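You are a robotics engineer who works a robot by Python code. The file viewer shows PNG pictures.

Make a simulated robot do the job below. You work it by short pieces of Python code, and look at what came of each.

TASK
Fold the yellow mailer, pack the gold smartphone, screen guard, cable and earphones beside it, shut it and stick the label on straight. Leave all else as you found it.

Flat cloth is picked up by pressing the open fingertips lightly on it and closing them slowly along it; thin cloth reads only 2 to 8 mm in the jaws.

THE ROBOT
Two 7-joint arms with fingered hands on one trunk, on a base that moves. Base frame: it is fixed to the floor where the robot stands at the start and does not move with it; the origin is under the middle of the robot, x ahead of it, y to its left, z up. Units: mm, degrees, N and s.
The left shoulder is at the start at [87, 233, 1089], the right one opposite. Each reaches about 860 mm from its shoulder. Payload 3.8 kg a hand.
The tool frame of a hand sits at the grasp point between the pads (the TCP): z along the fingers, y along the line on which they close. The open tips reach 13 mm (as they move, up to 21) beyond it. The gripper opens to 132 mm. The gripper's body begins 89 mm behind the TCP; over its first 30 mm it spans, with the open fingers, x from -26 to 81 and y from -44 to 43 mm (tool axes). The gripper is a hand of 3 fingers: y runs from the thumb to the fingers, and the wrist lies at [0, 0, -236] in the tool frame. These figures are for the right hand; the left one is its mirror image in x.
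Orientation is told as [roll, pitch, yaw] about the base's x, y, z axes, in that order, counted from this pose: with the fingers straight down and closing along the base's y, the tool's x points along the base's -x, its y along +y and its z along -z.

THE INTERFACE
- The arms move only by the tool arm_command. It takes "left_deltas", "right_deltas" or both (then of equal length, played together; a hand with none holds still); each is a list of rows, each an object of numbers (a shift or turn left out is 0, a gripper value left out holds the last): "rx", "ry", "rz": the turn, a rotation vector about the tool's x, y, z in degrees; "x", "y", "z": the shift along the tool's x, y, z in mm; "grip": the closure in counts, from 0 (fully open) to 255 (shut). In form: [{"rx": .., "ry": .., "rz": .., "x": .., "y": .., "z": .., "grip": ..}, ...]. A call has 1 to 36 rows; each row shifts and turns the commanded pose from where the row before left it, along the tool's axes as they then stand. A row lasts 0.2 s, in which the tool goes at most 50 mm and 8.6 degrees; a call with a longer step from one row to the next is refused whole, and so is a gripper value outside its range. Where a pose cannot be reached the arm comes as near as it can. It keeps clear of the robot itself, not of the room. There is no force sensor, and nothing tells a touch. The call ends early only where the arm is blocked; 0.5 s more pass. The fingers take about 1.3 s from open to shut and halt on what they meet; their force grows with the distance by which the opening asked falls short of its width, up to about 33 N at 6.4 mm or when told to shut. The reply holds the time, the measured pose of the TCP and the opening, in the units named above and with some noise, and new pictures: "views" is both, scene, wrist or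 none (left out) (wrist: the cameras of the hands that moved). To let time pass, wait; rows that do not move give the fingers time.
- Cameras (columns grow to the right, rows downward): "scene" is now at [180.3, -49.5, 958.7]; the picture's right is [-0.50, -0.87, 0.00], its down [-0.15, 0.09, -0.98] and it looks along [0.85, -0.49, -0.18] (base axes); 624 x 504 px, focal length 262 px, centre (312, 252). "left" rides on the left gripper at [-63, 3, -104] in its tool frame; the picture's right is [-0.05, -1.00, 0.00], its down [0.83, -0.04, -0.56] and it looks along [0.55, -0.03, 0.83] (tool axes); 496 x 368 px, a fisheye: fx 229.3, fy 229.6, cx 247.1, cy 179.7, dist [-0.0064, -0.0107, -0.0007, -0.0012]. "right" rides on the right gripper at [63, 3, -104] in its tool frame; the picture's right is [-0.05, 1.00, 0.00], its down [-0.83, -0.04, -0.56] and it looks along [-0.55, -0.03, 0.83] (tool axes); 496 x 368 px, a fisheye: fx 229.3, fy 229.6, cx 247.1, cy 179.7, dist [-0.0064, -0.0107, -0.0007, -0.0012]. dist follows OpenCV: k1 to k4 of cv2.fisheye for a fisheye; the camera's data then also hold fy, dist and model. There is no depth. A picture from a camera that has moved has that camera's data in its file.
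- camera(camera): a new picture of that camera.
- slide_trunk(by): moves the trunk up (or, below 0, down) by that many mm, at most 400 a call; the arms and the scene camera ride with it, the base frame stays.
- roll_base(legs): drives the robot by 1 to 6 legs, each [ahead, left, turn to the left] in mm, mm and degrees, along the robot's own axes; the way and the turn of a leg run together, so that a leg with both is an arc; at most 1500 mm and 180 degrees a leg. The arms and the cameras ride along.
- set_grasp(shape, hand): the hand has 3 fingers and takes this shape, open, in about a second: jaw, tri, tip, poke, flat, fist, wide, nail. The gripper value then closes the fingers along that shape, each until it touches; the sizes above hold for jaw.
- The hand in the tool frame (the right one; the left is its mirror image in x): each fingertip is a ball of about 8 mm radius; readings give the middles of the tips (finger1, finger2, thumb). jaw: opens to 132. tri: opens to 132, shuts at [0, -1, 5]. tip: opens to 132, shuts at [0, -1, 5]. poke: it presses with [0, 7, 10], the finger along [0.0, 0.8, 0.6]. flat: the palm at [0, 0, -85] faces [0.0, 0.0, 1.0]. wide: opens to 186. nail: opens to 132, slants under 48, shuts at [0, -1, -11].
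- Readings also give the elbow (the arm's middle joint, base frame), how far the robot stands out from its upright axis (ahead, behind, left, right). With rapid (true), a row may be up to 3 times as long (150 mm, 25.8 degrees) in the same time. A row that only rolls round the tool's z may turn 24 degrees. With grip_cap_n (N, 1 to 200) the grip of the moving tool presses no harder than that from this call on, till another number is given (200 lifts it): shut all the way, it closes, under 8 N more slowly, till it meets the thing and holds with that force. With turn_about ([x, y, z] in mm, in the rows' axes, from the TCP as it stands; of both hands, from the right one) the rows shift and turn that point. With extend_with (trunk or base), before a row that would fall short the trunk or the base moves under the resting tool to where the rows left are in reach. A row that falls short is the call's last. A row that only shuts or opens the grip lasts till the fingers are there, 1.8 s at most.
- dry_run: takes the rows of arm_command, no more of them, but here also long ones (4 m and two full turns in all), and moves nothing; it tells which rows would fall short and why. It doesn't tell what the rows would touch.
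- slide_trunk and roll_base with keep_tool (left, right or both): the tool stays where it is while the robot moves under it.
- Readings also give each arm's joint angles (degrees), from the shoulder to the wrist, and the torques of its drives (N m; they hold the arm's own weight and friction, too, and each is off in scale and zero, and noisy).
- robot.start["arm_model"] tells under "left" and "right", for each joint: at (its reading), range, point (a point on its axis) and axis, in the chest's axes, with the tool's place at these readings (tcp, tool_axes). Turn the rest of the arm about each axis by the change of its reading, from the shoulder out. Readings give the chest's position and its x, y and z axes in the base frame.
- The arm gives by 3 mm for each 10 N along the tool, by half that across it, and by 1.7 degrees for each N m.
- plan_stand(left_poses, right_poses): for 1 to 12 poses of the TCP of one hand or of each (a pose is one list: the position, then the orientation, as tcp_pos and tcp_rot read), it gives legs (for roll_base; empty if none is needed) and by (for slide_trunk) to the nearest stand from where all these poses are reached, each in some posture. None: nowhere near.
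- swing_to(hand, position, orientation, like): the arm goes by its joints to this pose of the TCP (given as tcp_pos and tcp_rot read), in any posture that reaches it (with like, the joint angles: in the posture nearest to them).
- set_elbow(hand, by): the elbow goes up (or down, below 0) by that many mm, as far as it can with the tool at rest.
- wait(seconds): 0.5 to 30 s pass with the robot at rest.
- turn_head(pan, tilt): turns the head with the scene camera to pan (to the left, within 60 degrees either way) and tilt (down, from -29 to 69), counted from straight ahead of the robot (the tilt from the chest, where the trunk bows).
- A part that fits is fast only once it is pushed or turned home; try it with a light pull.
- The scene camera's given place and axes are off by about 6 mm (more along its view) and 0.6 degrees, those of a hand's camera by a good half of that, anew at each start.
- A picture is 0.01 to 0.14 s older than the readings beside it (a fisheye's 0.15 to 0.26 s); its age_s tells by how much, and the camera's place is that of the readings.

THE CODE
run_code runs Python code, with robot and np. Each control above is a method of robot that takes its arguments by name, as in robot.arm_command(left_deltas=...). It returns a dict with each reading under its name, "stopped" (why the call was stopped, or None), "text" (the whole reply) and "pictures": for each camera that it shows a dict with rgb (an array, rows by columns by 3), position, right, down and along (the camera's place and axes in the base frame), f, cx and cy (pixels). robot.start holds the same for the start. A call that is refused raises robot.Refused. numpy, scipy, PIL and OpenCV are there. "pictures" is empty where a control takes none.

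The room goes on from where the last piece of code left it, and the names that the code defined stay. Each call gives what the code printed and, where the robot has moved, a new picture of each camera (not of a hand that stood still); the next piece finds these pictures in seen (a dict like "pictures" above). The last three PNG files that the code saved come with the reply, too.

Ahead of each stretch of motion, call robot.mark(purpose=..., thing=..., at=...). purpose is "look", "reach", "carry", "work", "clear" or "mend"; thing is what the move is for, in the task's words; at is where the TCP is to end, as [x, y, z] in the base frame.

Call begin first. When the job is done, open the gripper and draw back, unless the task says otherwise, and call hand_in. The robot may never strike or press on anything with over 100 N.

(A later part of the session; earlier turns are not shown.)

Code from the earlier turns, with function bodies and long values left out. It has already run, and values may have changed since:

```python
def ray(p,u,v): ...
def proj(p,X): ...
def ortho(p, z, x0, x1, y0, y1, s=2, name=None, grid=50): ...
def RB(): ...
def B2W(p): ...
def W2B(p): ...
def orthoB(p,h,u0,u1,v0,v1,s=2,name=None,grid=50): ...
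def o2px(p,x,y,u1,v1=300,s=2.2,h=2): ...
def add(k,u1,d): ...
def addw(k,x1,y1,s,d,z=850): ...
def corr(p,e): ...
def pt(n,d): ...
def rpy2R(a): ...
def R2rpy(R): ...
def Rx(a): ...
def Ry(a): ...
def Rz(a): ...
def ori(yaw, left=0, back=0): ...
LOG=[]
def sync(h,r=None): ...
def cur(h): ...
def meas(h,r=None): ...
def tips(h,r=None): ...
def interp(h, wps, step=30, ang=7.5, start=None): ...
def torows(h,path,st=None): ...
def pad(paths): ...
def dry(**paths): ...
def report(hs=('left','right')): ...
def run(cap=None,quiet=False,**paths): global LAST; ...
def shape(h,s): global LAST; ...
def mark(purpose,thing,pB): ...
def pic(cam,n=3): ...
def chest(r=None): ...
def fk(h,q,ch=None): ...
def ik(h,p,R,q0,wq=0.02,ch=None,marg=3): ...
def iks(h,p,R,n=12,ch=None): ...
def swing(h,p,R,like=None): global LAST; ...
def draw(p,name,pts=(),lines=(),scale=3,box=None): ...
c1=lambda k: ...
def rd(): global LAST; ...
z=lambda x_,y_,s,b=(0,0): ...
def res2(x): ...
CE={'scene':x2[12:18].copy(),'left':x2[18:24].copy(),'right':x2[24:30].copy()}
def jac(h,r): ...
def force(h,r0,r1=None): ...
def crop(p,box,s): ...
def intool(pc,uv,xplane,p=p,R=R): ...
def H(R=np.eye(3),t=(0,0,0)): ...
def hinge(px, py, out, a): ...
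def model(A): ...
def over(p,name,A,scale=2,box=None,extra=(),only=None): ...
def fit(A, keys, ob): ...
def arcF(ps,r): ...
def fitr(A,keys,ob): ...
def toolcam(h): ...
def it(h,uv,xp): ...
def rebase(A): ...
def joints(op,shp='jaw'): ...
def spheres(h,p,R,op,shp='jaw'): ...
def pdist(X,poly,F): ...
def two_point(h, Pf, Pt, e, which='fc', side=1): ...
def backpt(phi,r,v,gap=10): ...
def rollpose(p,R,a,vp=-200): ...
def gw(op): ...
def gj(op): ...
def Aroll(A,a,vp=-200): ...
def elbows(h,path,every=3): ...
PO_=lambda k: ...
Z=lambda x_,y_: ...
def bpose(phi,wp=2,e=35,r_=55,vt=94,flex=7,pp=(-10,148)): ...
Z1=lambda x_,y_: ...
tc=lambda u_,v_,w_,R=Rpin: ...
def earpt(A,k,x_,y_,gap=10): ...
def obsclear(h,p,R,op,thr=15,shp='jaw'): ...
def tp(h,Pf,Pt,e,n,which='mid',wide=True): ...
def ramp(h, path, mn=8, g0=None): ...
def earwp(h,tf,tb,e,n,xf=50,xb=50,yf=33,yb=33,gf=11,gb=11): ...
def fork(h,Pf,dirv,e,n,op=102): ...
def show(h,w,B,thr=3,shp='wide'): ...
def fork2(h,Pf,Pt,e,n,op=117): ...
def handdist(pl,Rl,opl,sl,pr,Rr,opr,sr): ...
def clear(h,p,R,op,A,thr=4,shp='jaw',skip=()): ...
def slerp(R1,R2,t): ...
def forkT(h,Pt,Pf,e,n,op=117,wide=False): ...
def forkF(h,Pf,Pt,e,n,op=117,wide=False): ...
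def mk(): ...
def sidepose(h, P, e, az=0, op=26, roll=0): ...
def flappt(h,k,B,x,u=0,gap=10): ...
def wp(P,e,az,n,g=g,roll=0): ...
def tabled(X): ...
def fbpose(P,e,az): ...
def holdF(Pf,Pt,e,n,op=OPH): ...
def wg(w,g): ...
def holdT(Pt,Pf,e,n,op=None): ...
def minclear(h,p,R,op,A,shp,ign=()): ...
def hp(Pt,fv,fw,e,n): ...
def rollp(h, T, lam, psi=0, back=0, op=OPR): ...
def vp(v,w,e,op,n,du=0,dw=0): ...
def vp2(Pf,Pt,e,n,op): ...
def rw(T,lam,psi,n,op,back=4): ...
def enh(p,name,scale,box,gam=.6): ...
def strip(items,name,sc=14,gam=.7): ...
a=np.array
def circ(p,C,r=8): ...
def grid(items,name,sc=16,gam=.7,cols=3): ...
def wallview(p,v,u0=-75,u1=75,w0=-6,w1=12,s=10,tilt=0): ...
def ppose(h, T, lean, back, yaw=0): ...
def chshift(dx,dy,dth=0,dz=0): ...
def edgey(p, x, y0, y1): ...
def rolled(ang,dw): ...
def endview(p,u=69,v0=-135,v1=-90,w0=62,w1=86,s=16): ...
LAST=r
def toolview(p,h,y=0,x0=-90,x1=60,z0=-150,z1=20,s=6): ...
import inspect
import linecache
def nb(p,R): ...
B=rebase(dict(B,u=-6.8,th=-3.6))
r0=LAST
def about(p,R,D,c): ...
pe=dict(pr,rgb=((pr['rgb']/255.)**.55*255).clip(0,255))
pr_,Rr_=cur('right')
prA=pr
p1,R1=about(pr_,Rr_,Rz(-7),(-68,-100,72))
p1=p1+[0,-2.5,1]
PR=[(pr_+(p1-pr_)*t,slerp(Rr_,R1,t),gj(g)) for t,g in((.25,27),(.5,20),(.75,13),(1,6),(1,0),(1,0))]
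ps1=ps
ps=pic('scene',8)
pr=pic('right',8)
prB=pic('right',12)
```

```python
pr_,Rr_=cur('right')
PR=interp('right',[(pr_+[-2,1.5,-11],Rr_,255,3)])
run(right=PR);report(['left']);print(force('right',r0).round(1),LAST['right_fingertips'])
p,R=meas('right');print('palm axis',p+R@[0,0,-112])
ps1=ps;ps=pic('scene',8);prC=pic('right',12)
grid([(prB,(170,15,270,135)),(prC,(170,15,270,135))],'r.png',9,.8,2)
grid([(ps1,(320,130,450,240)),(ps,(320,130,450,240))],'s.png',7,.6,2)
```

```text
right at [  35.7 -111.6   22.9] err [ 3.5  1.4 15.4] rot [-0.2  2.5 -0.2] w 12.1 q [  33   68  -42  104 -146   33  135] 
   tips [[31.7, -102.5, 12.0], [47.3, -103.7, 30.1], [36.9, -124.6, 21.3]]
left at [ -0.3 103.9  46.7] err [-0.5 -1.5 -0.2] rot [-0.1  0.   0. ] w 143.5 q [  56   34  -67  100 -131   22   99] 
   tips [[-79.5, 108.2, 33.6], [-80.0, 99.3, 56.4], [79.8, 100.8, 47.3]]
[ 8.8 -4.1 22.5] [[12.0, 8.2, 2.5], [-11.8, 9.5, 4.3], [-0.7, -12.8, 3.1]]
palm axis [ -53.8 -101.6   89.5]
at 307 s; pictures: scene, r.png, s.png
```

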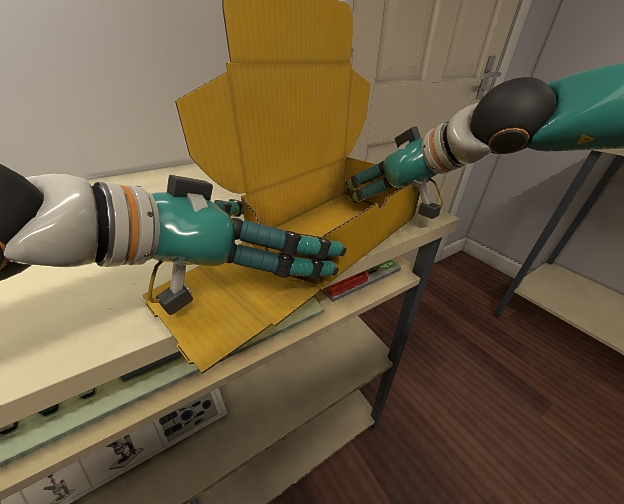

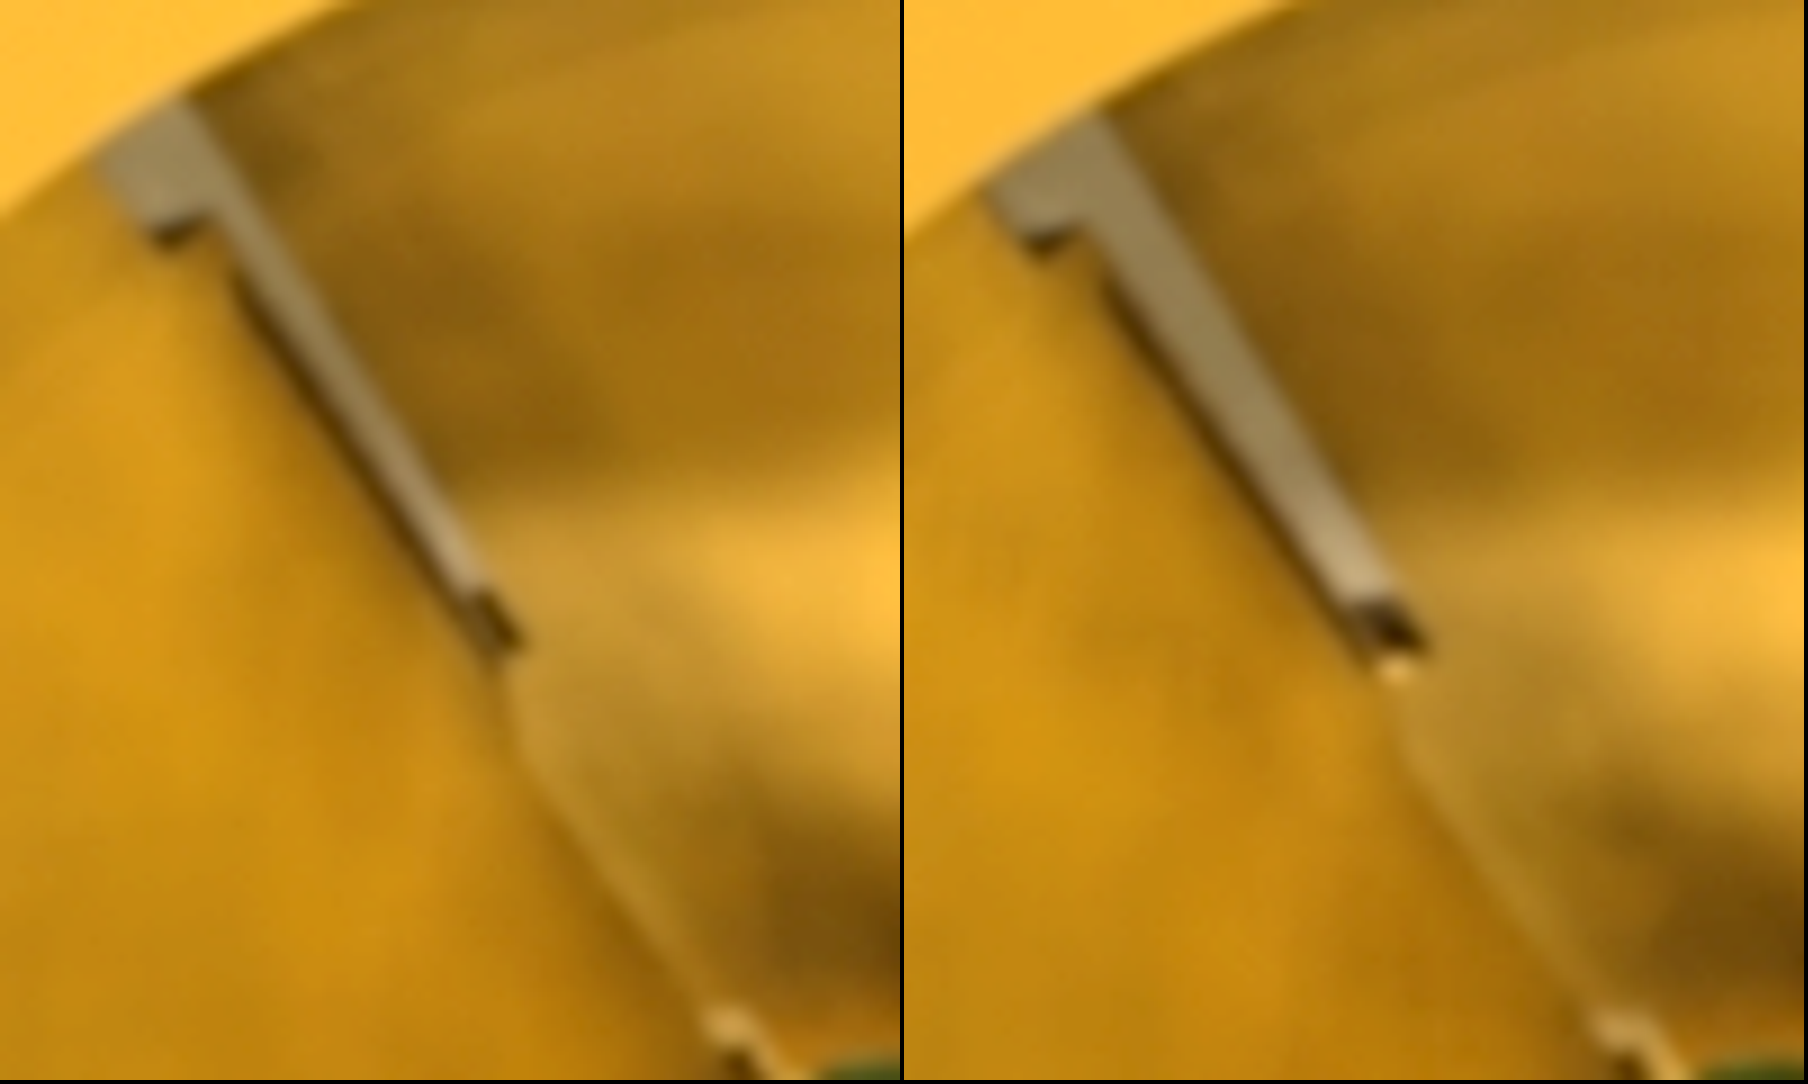

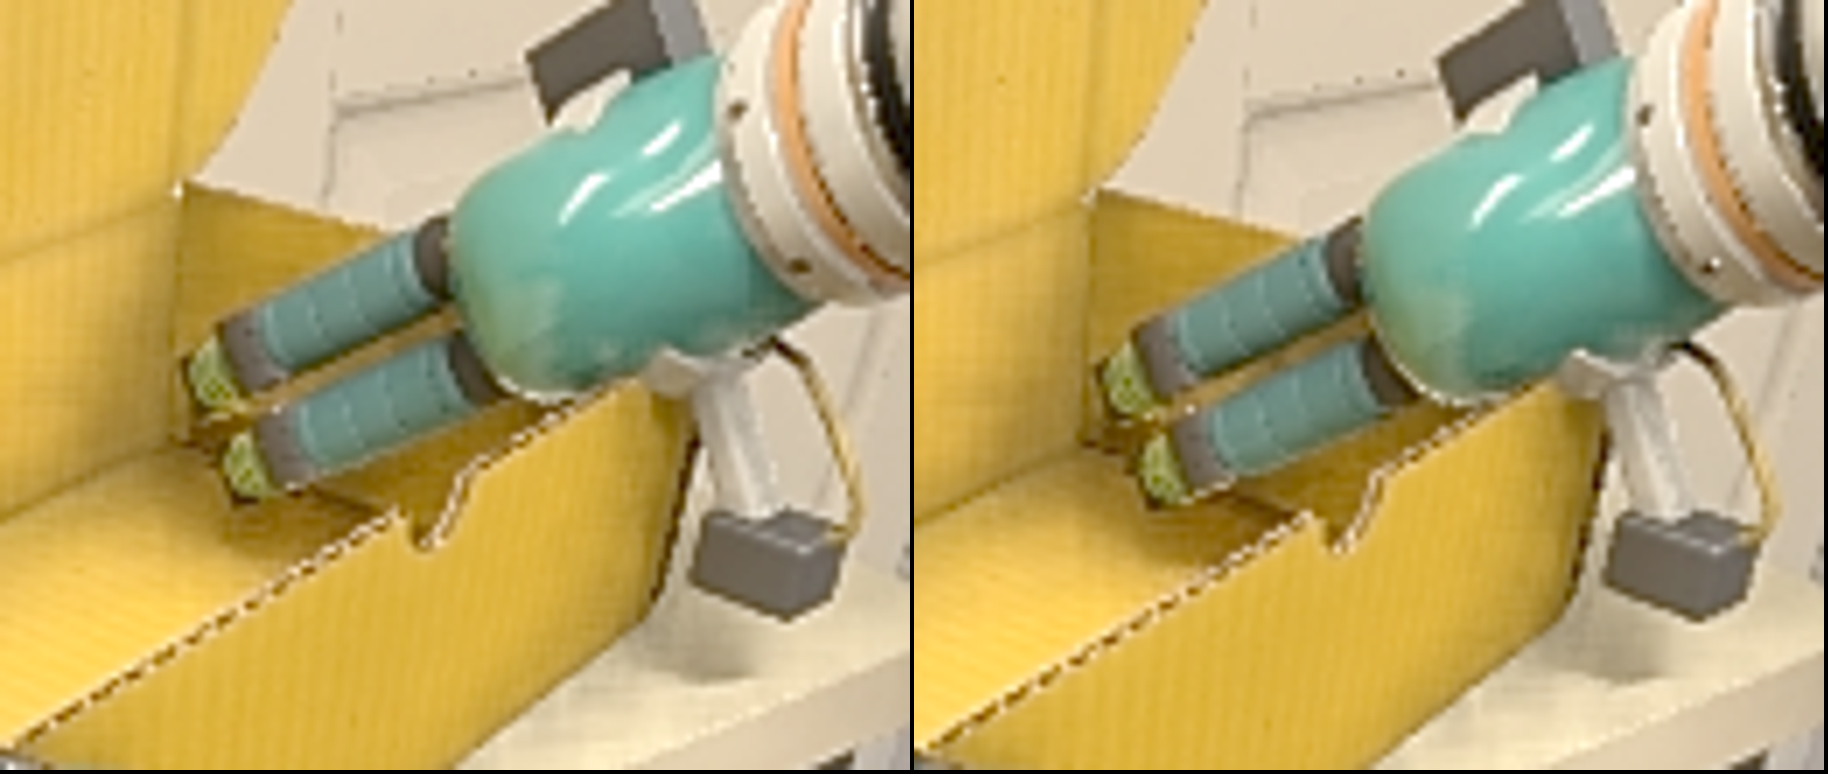

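```python
def rayB(p,uv):
    d=ray(p,uv); d=np.asarray(d[-1] if isinstance(d,tuple) else d,float); return W2B(p['position']),RB().T@d
def onpl(p,uv,ax,val):
    o,d=rayB(p,uv);return o+d*(val-o[ax])/d[ax]
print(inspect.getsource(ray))
pa=lambda x,y:(145+x/12-.5,25+y/12-.5)
print('A slot far top',onpl(prA,pa(560,770),2,2),onpl(prA,pa(742,755),2,2),'far bottom',onpl(prA,pa(555,698),2,0),onpl(prA,pa(705,678),2,0))
print('A inner edge near',onpl(prA,pa(400,65),2,2),'outer bottom',onpl(prA,pa(215,160),2,0),'outer top',onpl(prA,pa(145,205),2,2))
print('A back slot far top',onpl(prA,pa(975,1382),2,2),onpl(prA,pa(1060,1372),2,2))
pb=lambda x,y:(170+x/12-.5,15+y/12-.5)
print('B slot',onpl(prB,pb(700,868),2,2),onpl(prB,pb(250,135),2,2),'bottom',onpl(prB,pb(650,785),2,0))
for v in(-108.5,-109.5,-110.5):
    print(v,[onpl(prB,pb(*q),1,v).round(1) for q in[(120,225),(215,335),(285,290),(310,375),(600,780),(665,890),(700,1020),(940,1370)]])
enh(prC,'r.png',20,(170,20,240,100),1)
```

```text
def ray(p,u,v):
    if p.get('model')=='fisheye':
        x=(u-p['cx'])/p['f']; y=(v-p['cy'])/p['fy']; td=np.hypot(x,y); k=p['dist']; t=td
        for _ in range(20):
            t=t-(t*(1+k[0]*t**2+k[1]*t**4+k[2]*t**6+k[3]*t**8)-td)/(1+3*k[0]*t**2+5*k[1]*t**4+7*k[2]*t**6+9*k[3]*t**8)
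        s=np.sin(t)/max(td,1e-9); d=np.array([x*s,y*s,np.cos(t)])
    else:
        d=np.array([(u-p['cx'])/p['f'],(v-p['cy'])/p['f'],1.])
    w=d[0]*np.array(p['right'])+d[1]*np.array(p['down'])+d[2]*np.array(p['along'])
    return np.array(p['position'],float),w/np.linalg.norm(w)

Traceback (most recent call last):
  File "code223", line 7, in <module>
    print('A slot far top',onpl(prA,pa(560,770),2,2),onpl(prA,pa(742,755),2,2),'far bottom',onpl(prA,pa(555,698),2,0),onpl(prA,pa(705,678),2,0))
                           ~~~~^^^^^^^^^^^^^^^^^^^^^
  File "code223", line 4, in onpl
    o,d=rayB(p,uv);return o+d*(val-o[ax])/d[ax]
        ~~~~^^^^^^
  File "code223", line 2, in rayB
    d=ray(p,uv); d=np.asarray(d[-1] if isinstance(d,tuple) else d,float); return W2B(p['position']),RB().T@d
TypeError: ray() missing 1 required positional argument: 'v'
at 307 s; pictures: none, as the robot has not moved
```

```python
def rayB(p,uv):
    o,d=ray(p,*uv); return W2B(o),RB().T@d
pa=lambda x,y:(145+x/12-.5,25+y/12-.5)
print('A slot far top',onpl(prA,pa(560,770),2,2),onpl(prA,pa(742,755),2,2),'far bottom',onpl(prA,pa(555,698),2,0),onpl(prA,pa(705,678),2,0))
print('A inner edge near',onpl(prA,pa(400,65),2,2),'outer bottom',onpl(prA,pa(215,160),2,0),'outer top',onpl(prA,pa(145,205),2,2))
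print('A back slot far top',onpl(prA,pa(975,1382),2,2),onpl(prA,pa(1060,1372),2,2))
pb=lambda x,y:(170+x/12-.5,15+y/12-.5)
print('B slot',onpl(prB,pb(700,868),2,2),onpl(prB,pb(250,135),2,2),'bottom',onpl(prB,pb(650,785),2,0))
for v in(-108.5,-109.5,-110.5):
    print(v,[onpl(prB,pb(*q),1,v).round(1) for q in[(120,225),(215,335),(285,290),(310,375),(600,780),(665,890),(700,1020),(940,1370)]])
enh(prC,'r.png',20,(170,20,240,100),1)
```

```text
A slot far top [ -27.6 -113.7    2. ] [ -26.9 -109.3    2. ] far bottom [ -27.6 -113.8    0. ] [ -27.4 -110.1    0. ]
A inner edge near [ -54.3 -109.     2. ] outer bottom [ -50.7 -113.6    0. ] outer top [ -52.3 -114.1    2. ]
A back slot far top [  46.9 -113.8    2. ] [  46.5 -109.5    2. ]
B slot [ -25.9 -108.3    2. ] [ -55.2 -107.9    2. ] bottom [ -27.  -109.2    0. ]
-108.5 [array([ -58.1, -108.5,    5.9]), array([ -54.8, -108.5,    5.6]), array([ -52.2, -108.5,    2.9]), array([ -51. , -108.5,    3.9]), array([ -34.2, -108.5,    3.5]), array([ -28.9, -108.5,    3.9]), array([ -26.1, -108.5,    6.1]), array([   7.5, -108.5,    6.5])]
-109.5 [array([ -56.2, -109.5,    4.1]), array([ -52.6, -109.5,    3.8]), array([ -49.8, -109.5,    0.9]), array([ -48.5, -109.5,    1.9]), array([ -30.5, -109.5,    1.5]), array([ -24.9, -109.5,    1.9]), array([ -21.9, -109.5,    4.3]), array([  14.1, -109.5,    4.7])]
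-110.5 [array([ -54.2, -110.5,    2.3]), array([ -50.4, -110.5,    2. ]), array([ -47.4, -110.5,   -1.2]), array([ -46.1, -110.5,   -0. ]), array([ -26.9, -110.5,   -0.4]), array([ -20.8, -110.5,   -0. ]), array([ -17.6, -110.5,    2.5]), array([  20.7, -110.5,    2.9])]
at 307 s; pictures: r.png
```

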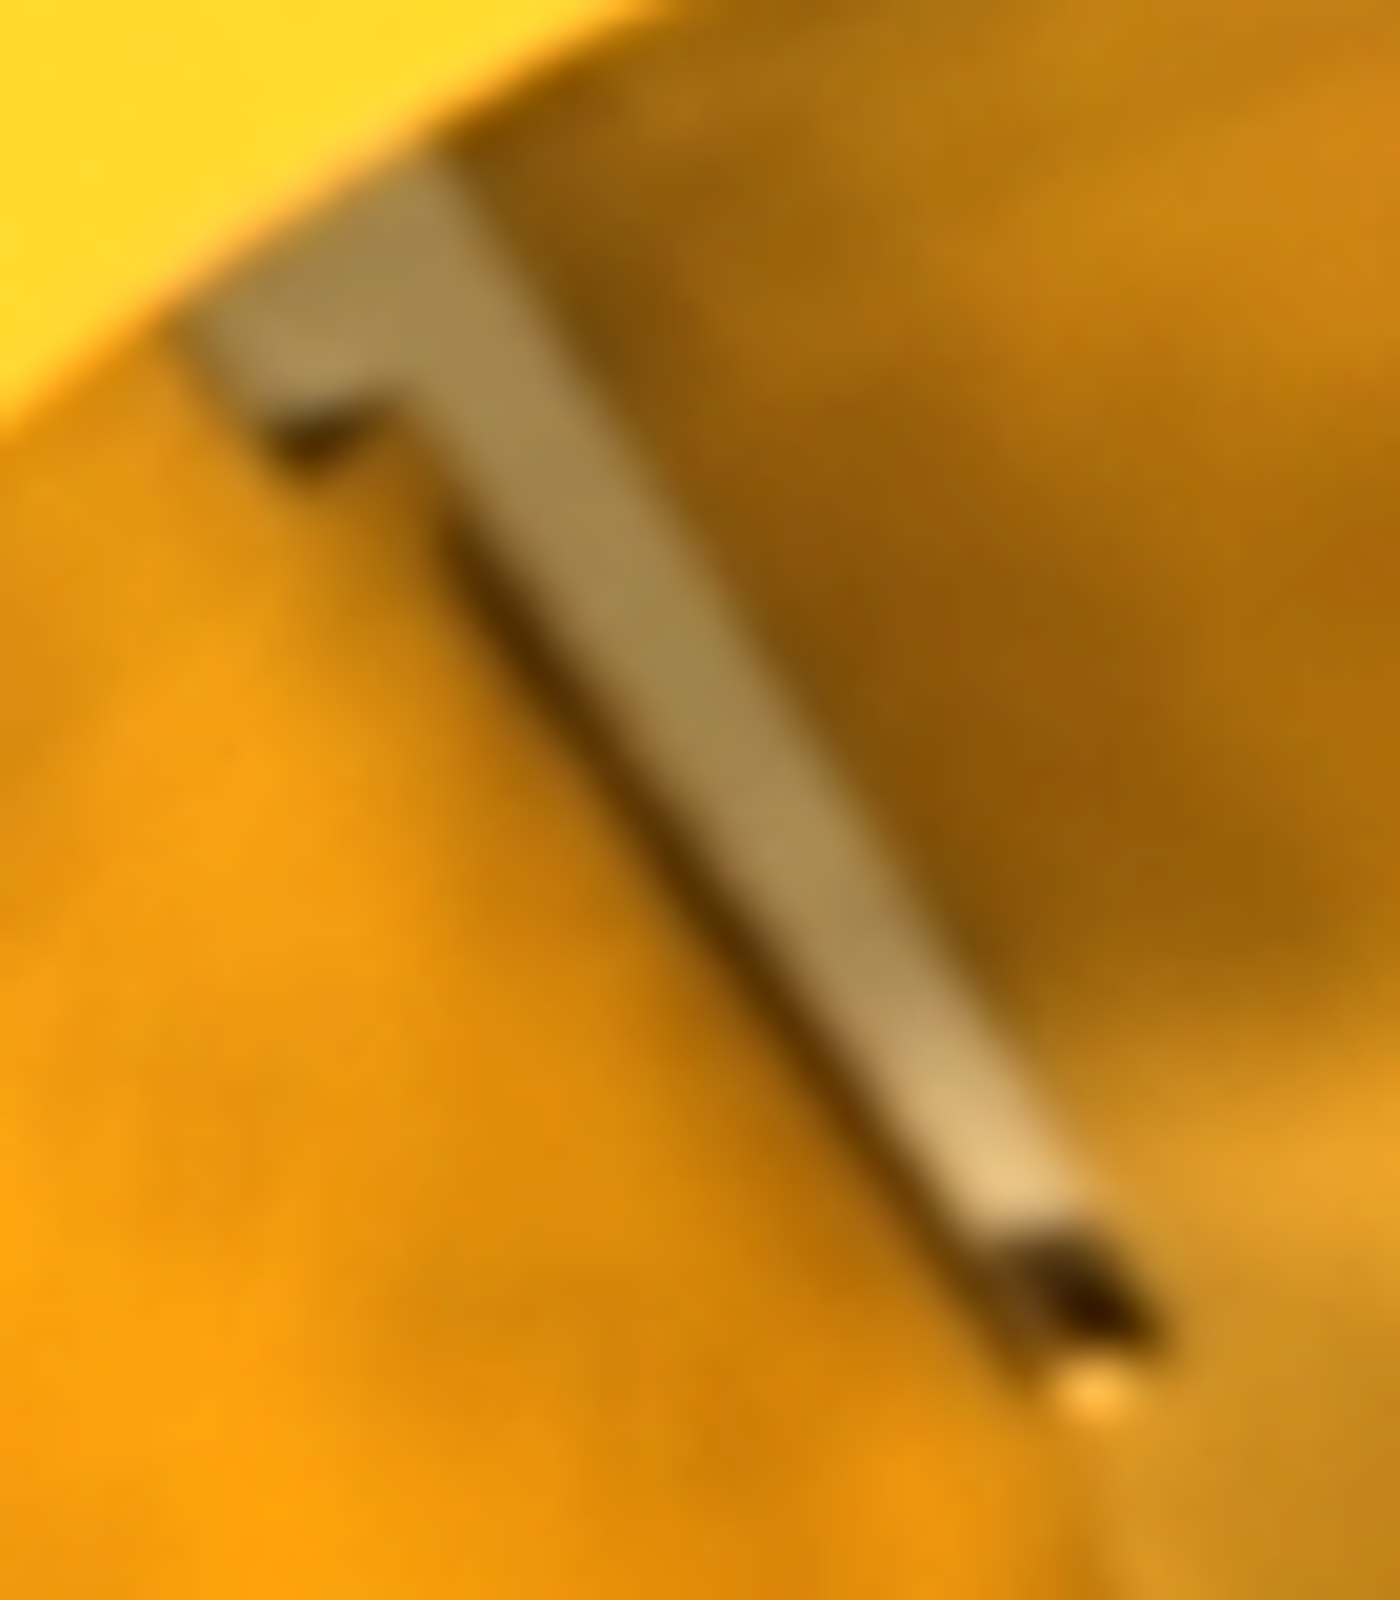

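```python
for r in LOG[-6:]: print(r['t'],r['right_joint torques'],np.round(r['right_joint angles']))
print(joints(8).round(0),joints(20).round(0))
```

```text
298.4 [11.27, 7.55, 6.3, 1.78, 0.06, -0.55, 0.08] [  52.   76.  -63.  111. -144.   42.  141.]
301.1 [12.11, 8.38, 7.05, 0.02, -0.1, -0.54, 0.04] [  50.   78.  -63.  106. -134.   26.  135.]
302.6 [9.02, 8.25, 4.07, -0.03, 0.15, 0.12, -0.06] [  48.   76.  -63.  104. -137.   25.  135.]
304.1 [2.57, 6.89, 0.78, 0.03, 0.26, 0.53, 0.01] [  40.   73.  -53.  104. -142.   24.  134.]
305.9 [3.88, 8.67, 2.75, -0.94, 0.03, 0.57, 0.17] [  33.   68.  -43.  104. -147.   33.  137.]
306.9 [-5.82, 5.01, -6.51, -2.05, 1.54, 2.25, 0.08] [  33.   68.  -42.  104. -146.   33.  135.]
[[ 12.   4.]
 [ 25. -14.]
 [ 40. -45.]
 [ 32. -90.]] [[ 18.   4.]
 [ 31. -14.]
 [ 44. -45.]
 [ 32. -90.]]
at 307 s; pictures: none, as the robot has not moved
```

```python
def cfit(h,ra,rb,C):
    p,R,pts,ax=fk(h,rb[h+'_joint angles'],chest(rb));pm,Rm=meas(h,rb);C=a(C,float)+(p-pm)
    J=np.array([np.cross(ax[i],(C-pts[i])/1000) for i in range(7)]);dt=a(rb[h+'_joint torques'])-a(ra[h+'_joint torques'])
    w=a([1,1,1,1,6,6,6.]);F=-np.linalg.lstsq(J*w[:,None],dt*w,rcond=None)[0];return F.round(1),((dt+J@F)).round(2)
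for nm,C in(('tip',(32,-102,4)),('palm',(-40,-108,74)),('edge',(-73,-102,72)),('cam',(-75,-95,30))):
    print(nm,'light',*cfit('right',LOG[-5],LOG[-3],C),'\n     heavy',*cfit('right',LOG[-2],LOG[-1],C))
```

```text
tip light [ 0.9 -1.5 10.7] [-3.6  0.8 -0.7  0.4 -0.4 -0.3 -0.1] 
     heavy [ 0.5 -4.1 16.7] [-0.7  0.7 -0.5 -0.4 -0.  -0.1 -0. ]
palm light [ 6.4 -1.7 11.5] [-2.1  0.1 -0.1  0.3 -0.3 -0.2 -0.1] 
     heavy [ 6.9 -4.7 18.3] [ 1.   0.1 -0.1 -0.4  0.2  0.1 -0.2]
edge light [ 6.5 -1.1 13.6] [-1.5  0.2  0.3  0.8 -0.2 -0.1 -0.1] 
     heavy [11.6 -5.4 17.6] [ 1.7 -0.5 -0.  -0.8  0.2  0.1 -0.2]
cam light [ 4.2 -1.  14.7] [-1.7  0.7  0.4  0.9 -0.1 -0.1 -0. ] 
     heavy [10.  -5.  16.9] [ 1.2 -0.5 -0.2 -0.7  0.2  0.1 -0.2]
at 307 s; pictures: none, as the robot has not moved
```

```python
def tabpos(p,slotfar,slotnear,rootnear,rootfar,tipnear,RL=28.6):
    A=onpl(p,slotfar,2,2);N=onpl(p,slotnear,2,2);out=[]
    vs=lambda u:A[1]+(N[1]-A[1])*(u-A[0])/(N[0]-A[0])
    for w in(4,5,6,7):
        a_=onpl(p,rootnear,2,w);b_=onpl(p,rootfar,2,w);t_=onpl(p,tipnear,2,w-3)
        print('root w',w,'near u %.1f dv %.1f | far u %.1f dv %.1f | len %.1f | tip u %.1f dv %.1f'%(a_[0]-A[0],a_[1]-vs(a_[0]),b_[0]-A[0],b_[1]-vs(b_[0]),b_[0]-a_[0],t_[0]-A[0],t_[1]-vs(t_[0])))
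print('B');tabpos(prB,pb(700,868),pb(250,135),pb(215,335),pb(700,1020),pb(285,290))
pc=lambda x,y:(170+x/9-.5,15+y/9-.5)
print('C');tabpos(prC,pc(1428-904,655),pc(1100-904,110),pc(1035-904,258),pc(1405-904,765),pc(1088-904,222))
print(CE)
```

```text
B
root w 4 near u -26.9 dv -1.4 | far u 4.8 dv -1.3 | len 31.7 | tip u -24.0 dv -1.4
root w 5 near u -28.1 dv -0.9 | far u 2.5 dv -0.8 | len 30.5 | tip u -25.2 dv -1.0
root w 6 near u -29.3 dv -0.4 | far u 0.1 dv -0.2 | len 29.4 | tip u -26.3 dv -0.5
root w 7 near u -30.5 dv 0.2 | far u -2.2 dv 0.3 | len 28.2 | tip u -27.5 dv 0.0
C
root w 4 near u -26.6 dv -2.1 | far u 4.1 dv -1.9 | len 30.7 | tip u -23.9 dv -2.1
root w 5 near u -27.8 dv -1.6 | far u 1.8 dv -1.3 | len 29.6 | tip u -25.0 dv -1.6
root w 6 near u -29.0 dv -1.0 | far u -0.5 dv -0.8 | len 28.5 | tip u -26.2 dv -1.1
root w 7 near u -30.1 dv -0.5 | far u -2.8 dv -0.3 | len 27.4 | tip u -27.3 dv -0.7
{'scene': array([ 3.4, -1.4, -0.6,  0.1, -0.2,  0. ]), 'left': array([-3. ,  5.7, -3.7,  0.1,  0.2,  0.2]), 'right': array([-3.9, -2.6,  1.6, -0.2, -0.4,  0.2])}
at 307 s; pictures: none, as the robot has not moved
```

```python
pr_,Rr_=cur('right');r2=LAST
p1,R1=about(pr_,Rr_,Rx(-3),(33,-124,22))
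PR=[(pr_,Rr_,255),(pr_,Rr_,255)]+interp('right',[(p1+[-2,0,-8],R1,255,3)])
run(right=PR,cap=200);report(['left']);print(force('right',r0).round(1),LAST['right_fingertips'])
prD=pic('right',12)
grid([(prC,(170,15,270,135)),(prD,(170,15,270,135))],'r.png',9,.8,2)
```

```text
right at [  35.5 -111.9   22.8] err [ 5.2  1.8 23.8] rot [0.6 2.7 0.5] w 11.7 q [  31   66  -40  104 -146   35  131] 
   tips [[31.3, -103.3, 11.6], [46.8, -104.1, 30.3], [37.2, -124.0, 20.0]]
left at [ -1.4 104.4  46.4] err [-1.6 -1.  -0.5] rot [-0.2 -0.   0.2] w 140.4 q [  56   34  -67  100 -131   23   99] 
   tips [[-80.6, 108.4, 33.2], [-81.2, 98.8, 54.5], [81.2, 101.6, 47.5]]
[ 8.7 -3.  35.3] [[12.0, 8.2, 2.5], [-12.3, 8.9, 3.8], [0.5, -11.8, 4.3]]
at 308 s; pictures: scene, right, left, r.png
```

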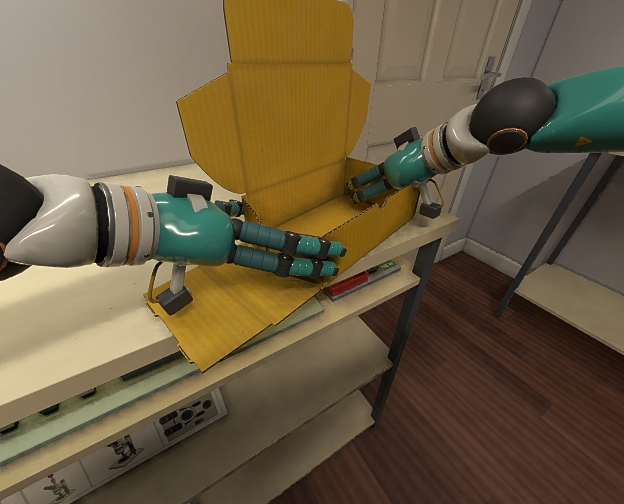

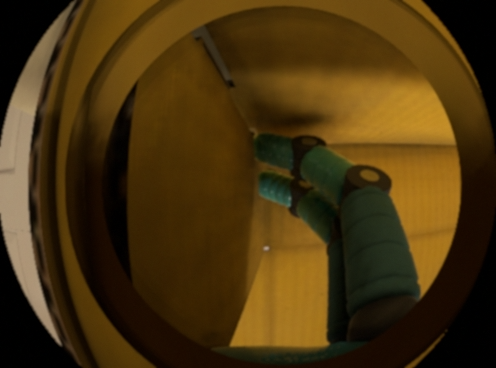

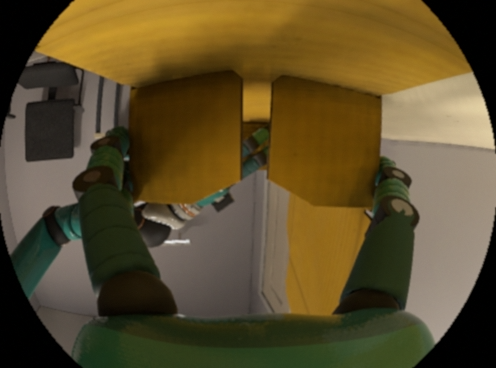

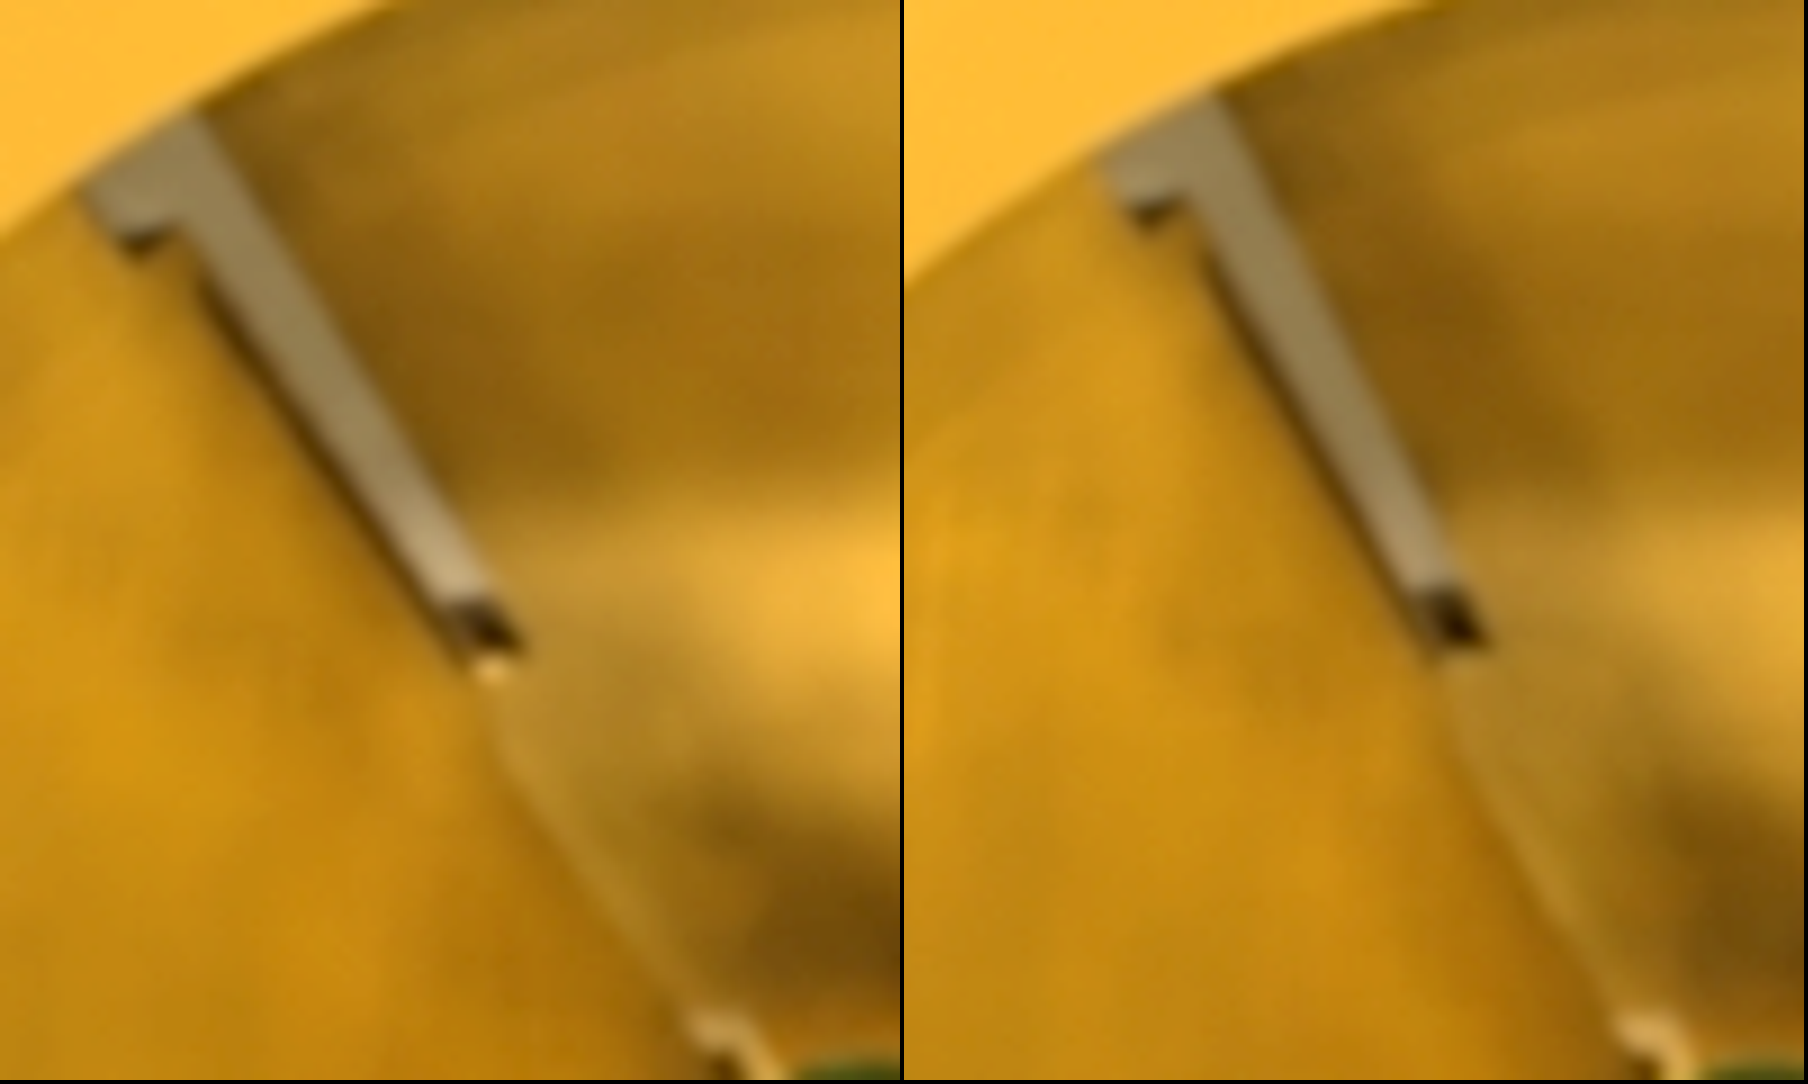

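```python
print('D');tabpos(prD,pc(1490-904,648),pc(1218-904,95),pc(1146-904,233),pc(1462-904,770),pc(1192-904,195))
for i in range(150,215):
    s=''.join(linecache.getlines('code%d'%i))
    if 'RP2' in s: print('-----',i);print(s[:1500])
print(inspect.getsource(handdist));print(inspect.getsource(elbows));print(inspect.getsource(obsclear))
```

```text
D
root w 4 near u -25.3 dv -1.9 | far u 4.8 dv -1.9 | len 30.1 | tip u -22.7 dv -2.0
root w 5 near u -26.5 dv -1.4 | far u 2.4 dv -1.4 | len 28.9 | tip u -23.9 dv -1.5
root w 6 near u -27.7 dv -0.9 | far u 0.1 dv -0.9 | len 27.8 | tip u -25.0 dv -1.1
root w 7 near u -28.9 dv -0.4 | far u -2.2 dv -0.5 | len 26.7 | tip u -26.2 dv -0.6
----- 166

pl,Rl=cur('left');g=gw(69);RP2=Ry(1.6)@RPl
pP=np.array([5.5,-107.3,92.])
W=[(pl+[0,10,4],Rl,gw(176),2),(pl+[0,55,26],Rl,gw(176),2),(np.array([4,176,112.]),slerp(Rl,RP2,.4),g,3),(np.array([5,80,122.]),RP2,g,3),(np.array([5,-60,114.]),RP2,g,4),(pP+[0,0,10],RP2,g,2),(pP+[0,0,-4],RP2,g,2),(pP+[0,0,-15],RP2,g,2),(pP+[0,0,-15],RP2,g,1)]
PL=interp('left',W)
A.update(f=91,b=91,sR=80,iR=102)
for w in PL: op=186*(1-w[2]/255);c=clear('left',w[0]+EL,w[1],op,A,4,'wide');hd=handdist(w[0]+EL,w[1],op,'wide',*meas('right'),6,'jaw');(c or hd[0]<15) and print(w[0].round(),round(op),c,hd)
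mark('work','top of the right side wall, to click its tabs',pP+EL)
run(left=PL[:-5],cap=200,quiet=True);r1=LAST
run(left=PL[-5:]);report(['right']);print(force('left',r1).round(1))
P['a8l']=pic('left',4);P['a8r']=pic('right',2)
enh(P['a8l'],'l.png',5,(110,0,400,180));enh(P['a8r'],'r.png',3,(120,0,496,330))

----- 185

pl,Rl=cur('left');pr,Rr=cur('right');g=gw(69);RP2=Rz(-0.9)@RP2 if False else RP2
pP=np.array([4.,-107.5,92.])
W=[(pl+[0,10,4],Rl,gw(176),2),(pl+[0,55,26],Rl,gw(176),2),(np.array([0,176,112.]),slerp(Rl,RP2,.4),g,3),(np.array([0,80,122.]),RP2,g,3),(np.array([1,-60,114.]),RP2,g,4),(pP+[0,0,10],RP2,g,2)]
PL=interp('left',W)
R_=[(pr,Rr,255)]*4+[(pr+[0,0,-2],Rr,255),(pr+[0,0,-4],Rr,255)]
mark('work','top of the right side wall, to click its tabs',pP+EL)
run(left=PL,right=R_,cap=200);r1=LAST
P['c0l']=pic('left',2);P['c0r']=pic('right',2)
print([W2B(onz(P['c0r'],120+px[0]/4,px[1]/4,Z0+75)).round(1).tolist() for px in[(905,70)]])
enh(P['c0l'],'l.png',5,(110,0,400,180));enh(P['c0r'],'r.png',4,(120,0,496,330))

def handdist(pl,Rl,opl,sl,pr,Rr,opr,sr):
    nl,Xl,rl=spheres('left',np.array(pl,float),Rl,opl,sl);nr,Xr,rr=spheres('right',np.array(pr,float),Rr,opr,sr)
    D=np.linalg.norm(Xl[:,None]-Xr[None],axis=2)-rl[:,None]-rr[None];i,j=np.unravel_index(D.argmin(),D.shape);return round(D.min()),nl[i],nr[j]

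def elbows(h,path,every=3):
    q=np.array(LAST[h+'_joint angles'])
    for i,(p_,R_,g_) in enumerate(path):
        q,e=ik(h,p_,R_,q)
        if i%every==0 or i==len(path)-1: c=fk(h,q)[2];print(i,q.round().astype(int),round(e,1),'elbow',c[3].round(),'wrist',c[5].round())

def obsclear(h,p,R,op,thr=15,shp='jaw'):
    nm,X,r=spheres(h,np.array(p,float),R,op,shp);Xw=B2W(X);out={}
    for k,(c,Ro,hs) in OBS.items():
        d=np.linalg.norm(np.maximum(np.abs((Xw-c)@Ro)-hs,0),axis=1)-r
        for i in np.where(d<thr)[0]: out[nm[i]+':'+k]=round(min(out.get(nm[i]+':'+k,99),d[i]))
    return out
at 308 s; pictures: none, as the robot has not moved
```

```python
enh(prD,'r.png',14,(235,105,335,215),.7)
T=tips('right');print([proj(prD,B2W(t)).round(1) for t in T])
for uv in[(268,133),(275,134),(290,136)]: print(onpl(prD,uv,0,31).round(1),onpl(prD,uv,0,20).round(1))
print('back crease',onpl(prD,(400,144.5),0,71.5-2.5),onpl(prD,(400,144.5),2,2))
```

```text
[array([267.3, 153. ]), array([268.8, 189.7]), array([230.8, 172. ])]
[  31.  -102.4    1.1] [  20.  -101.8    3.9]
[ 31.  -98.8   1.8] [ 20.  -98.6   4.5]
[ 31.  -91.1   3.3] [ 20.  -91.6   5.8]
back crease [69.  -5.9  1.6] [66.9 -7.1  2. ]
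at 308 s; pictures: r.png
```

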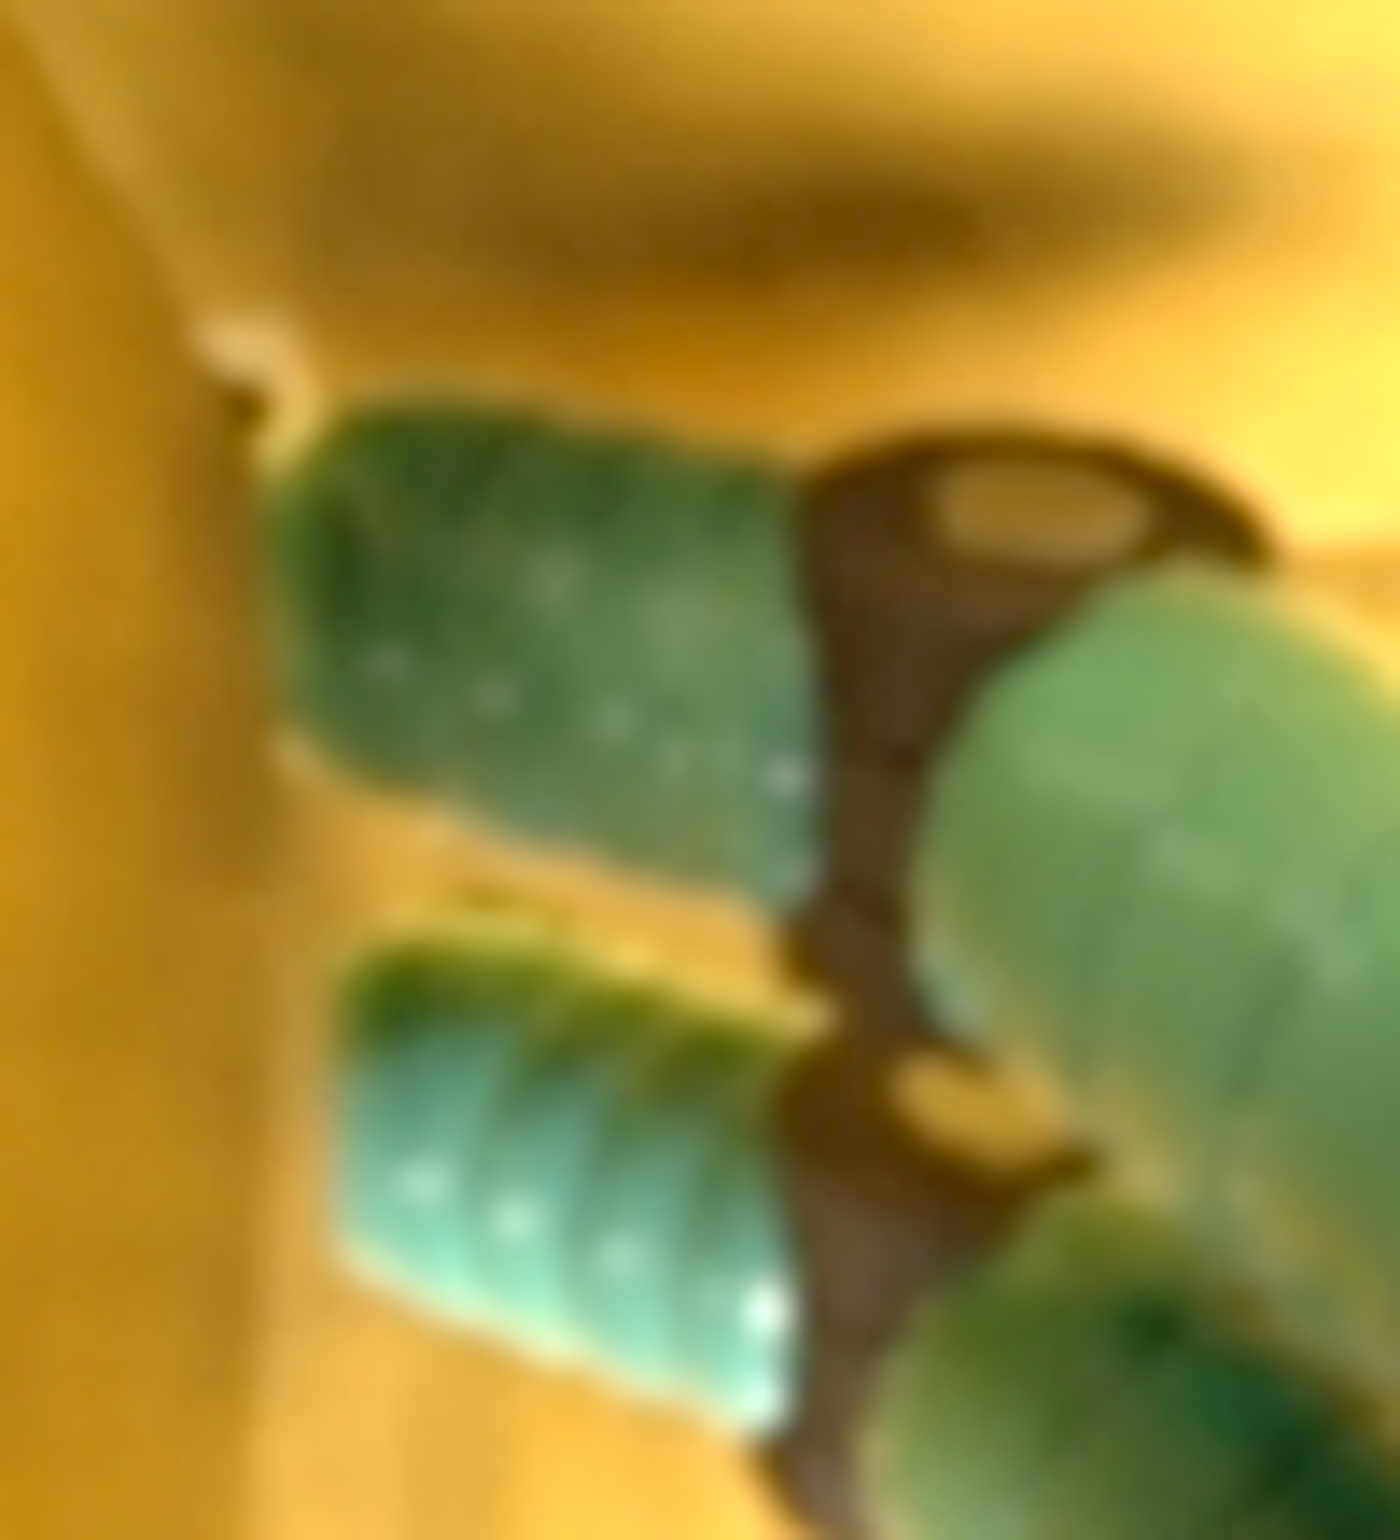

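```python
pm,Rm=meas('right');pr_,Rr_=cur('right')
pT,RT=ppose('right',(37,-106.5,31),1,61,-4)
print(pT,pm,(pT+RT@[63,3,-104]).round(1),(pm+Rm@[63,3,-104]).round(1),(pT+RT@[0,0,-112]).round(1),Rm[:,1].round(2),RT[:,1].round(2))
pT=pT+[-2,0,0]
PR=[(pr_+(pm-pr_)*.5,slerp(Rr_,Rm,.3),255),(pm+[-1,0,-5],slerp(Rr_,Rm,.5),255),(pm+[-1,3,-4],slerp(Rr_,Rm,.5),gj(22))]
PR+=interp('right',[(pT+[0,0,-4],Ry(-2)@RT,gj(22),3)],start=PR[-1])
mark('mend','yellow mailer: right wall tabs',pT)
run(right=PR);report(['left']);print(force('right',r0).round(1),LAST['right_fingertips'])
prE=pic('right',8);enh(prE,'r.png',3,(0,0,496,368),.6)
```

```text
[  33.9 -106.3   32.7] [  35.5 -111.9   22.8] [-87.  -94.8  28.1] [-84.5 -94.7  33.8] [ -63.8 -100.4   87. ] [ 0.1  1.  -0. ] [0.1 1.  0. ]
right at [  34.4 -105.5   34.8] err [2.4 0.8 6.1] rot [ 0.1  2.5 -0.3] w 22.7 q [  24   64  -32  106 -149   29  129] 
   tips [[32.6, -91.0, 23.3], [44.2, -92.7, 43.7], [36.6, -125.9, 32.5]]
left at [ -1.5 104.8  47.9] err [-1.7 -0.6  1. ] rot [-0.1 -1.2 -0.5] w 140.9 q [  57   34  -67  101 -131   23   99] 
   tips [[-80.3, 109.8, 33.1], [-80.9, 100.5, 55.4], [79.4, 101.0, 50.3]]
[19.6 -6.3  3.1] [[11.6, 14.2, 3.3], [-11.9, 13.7, 3.4], [-0.2, -20.2, 4.2]]
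at 310 s; pictures: scene, right, left, r.png
```

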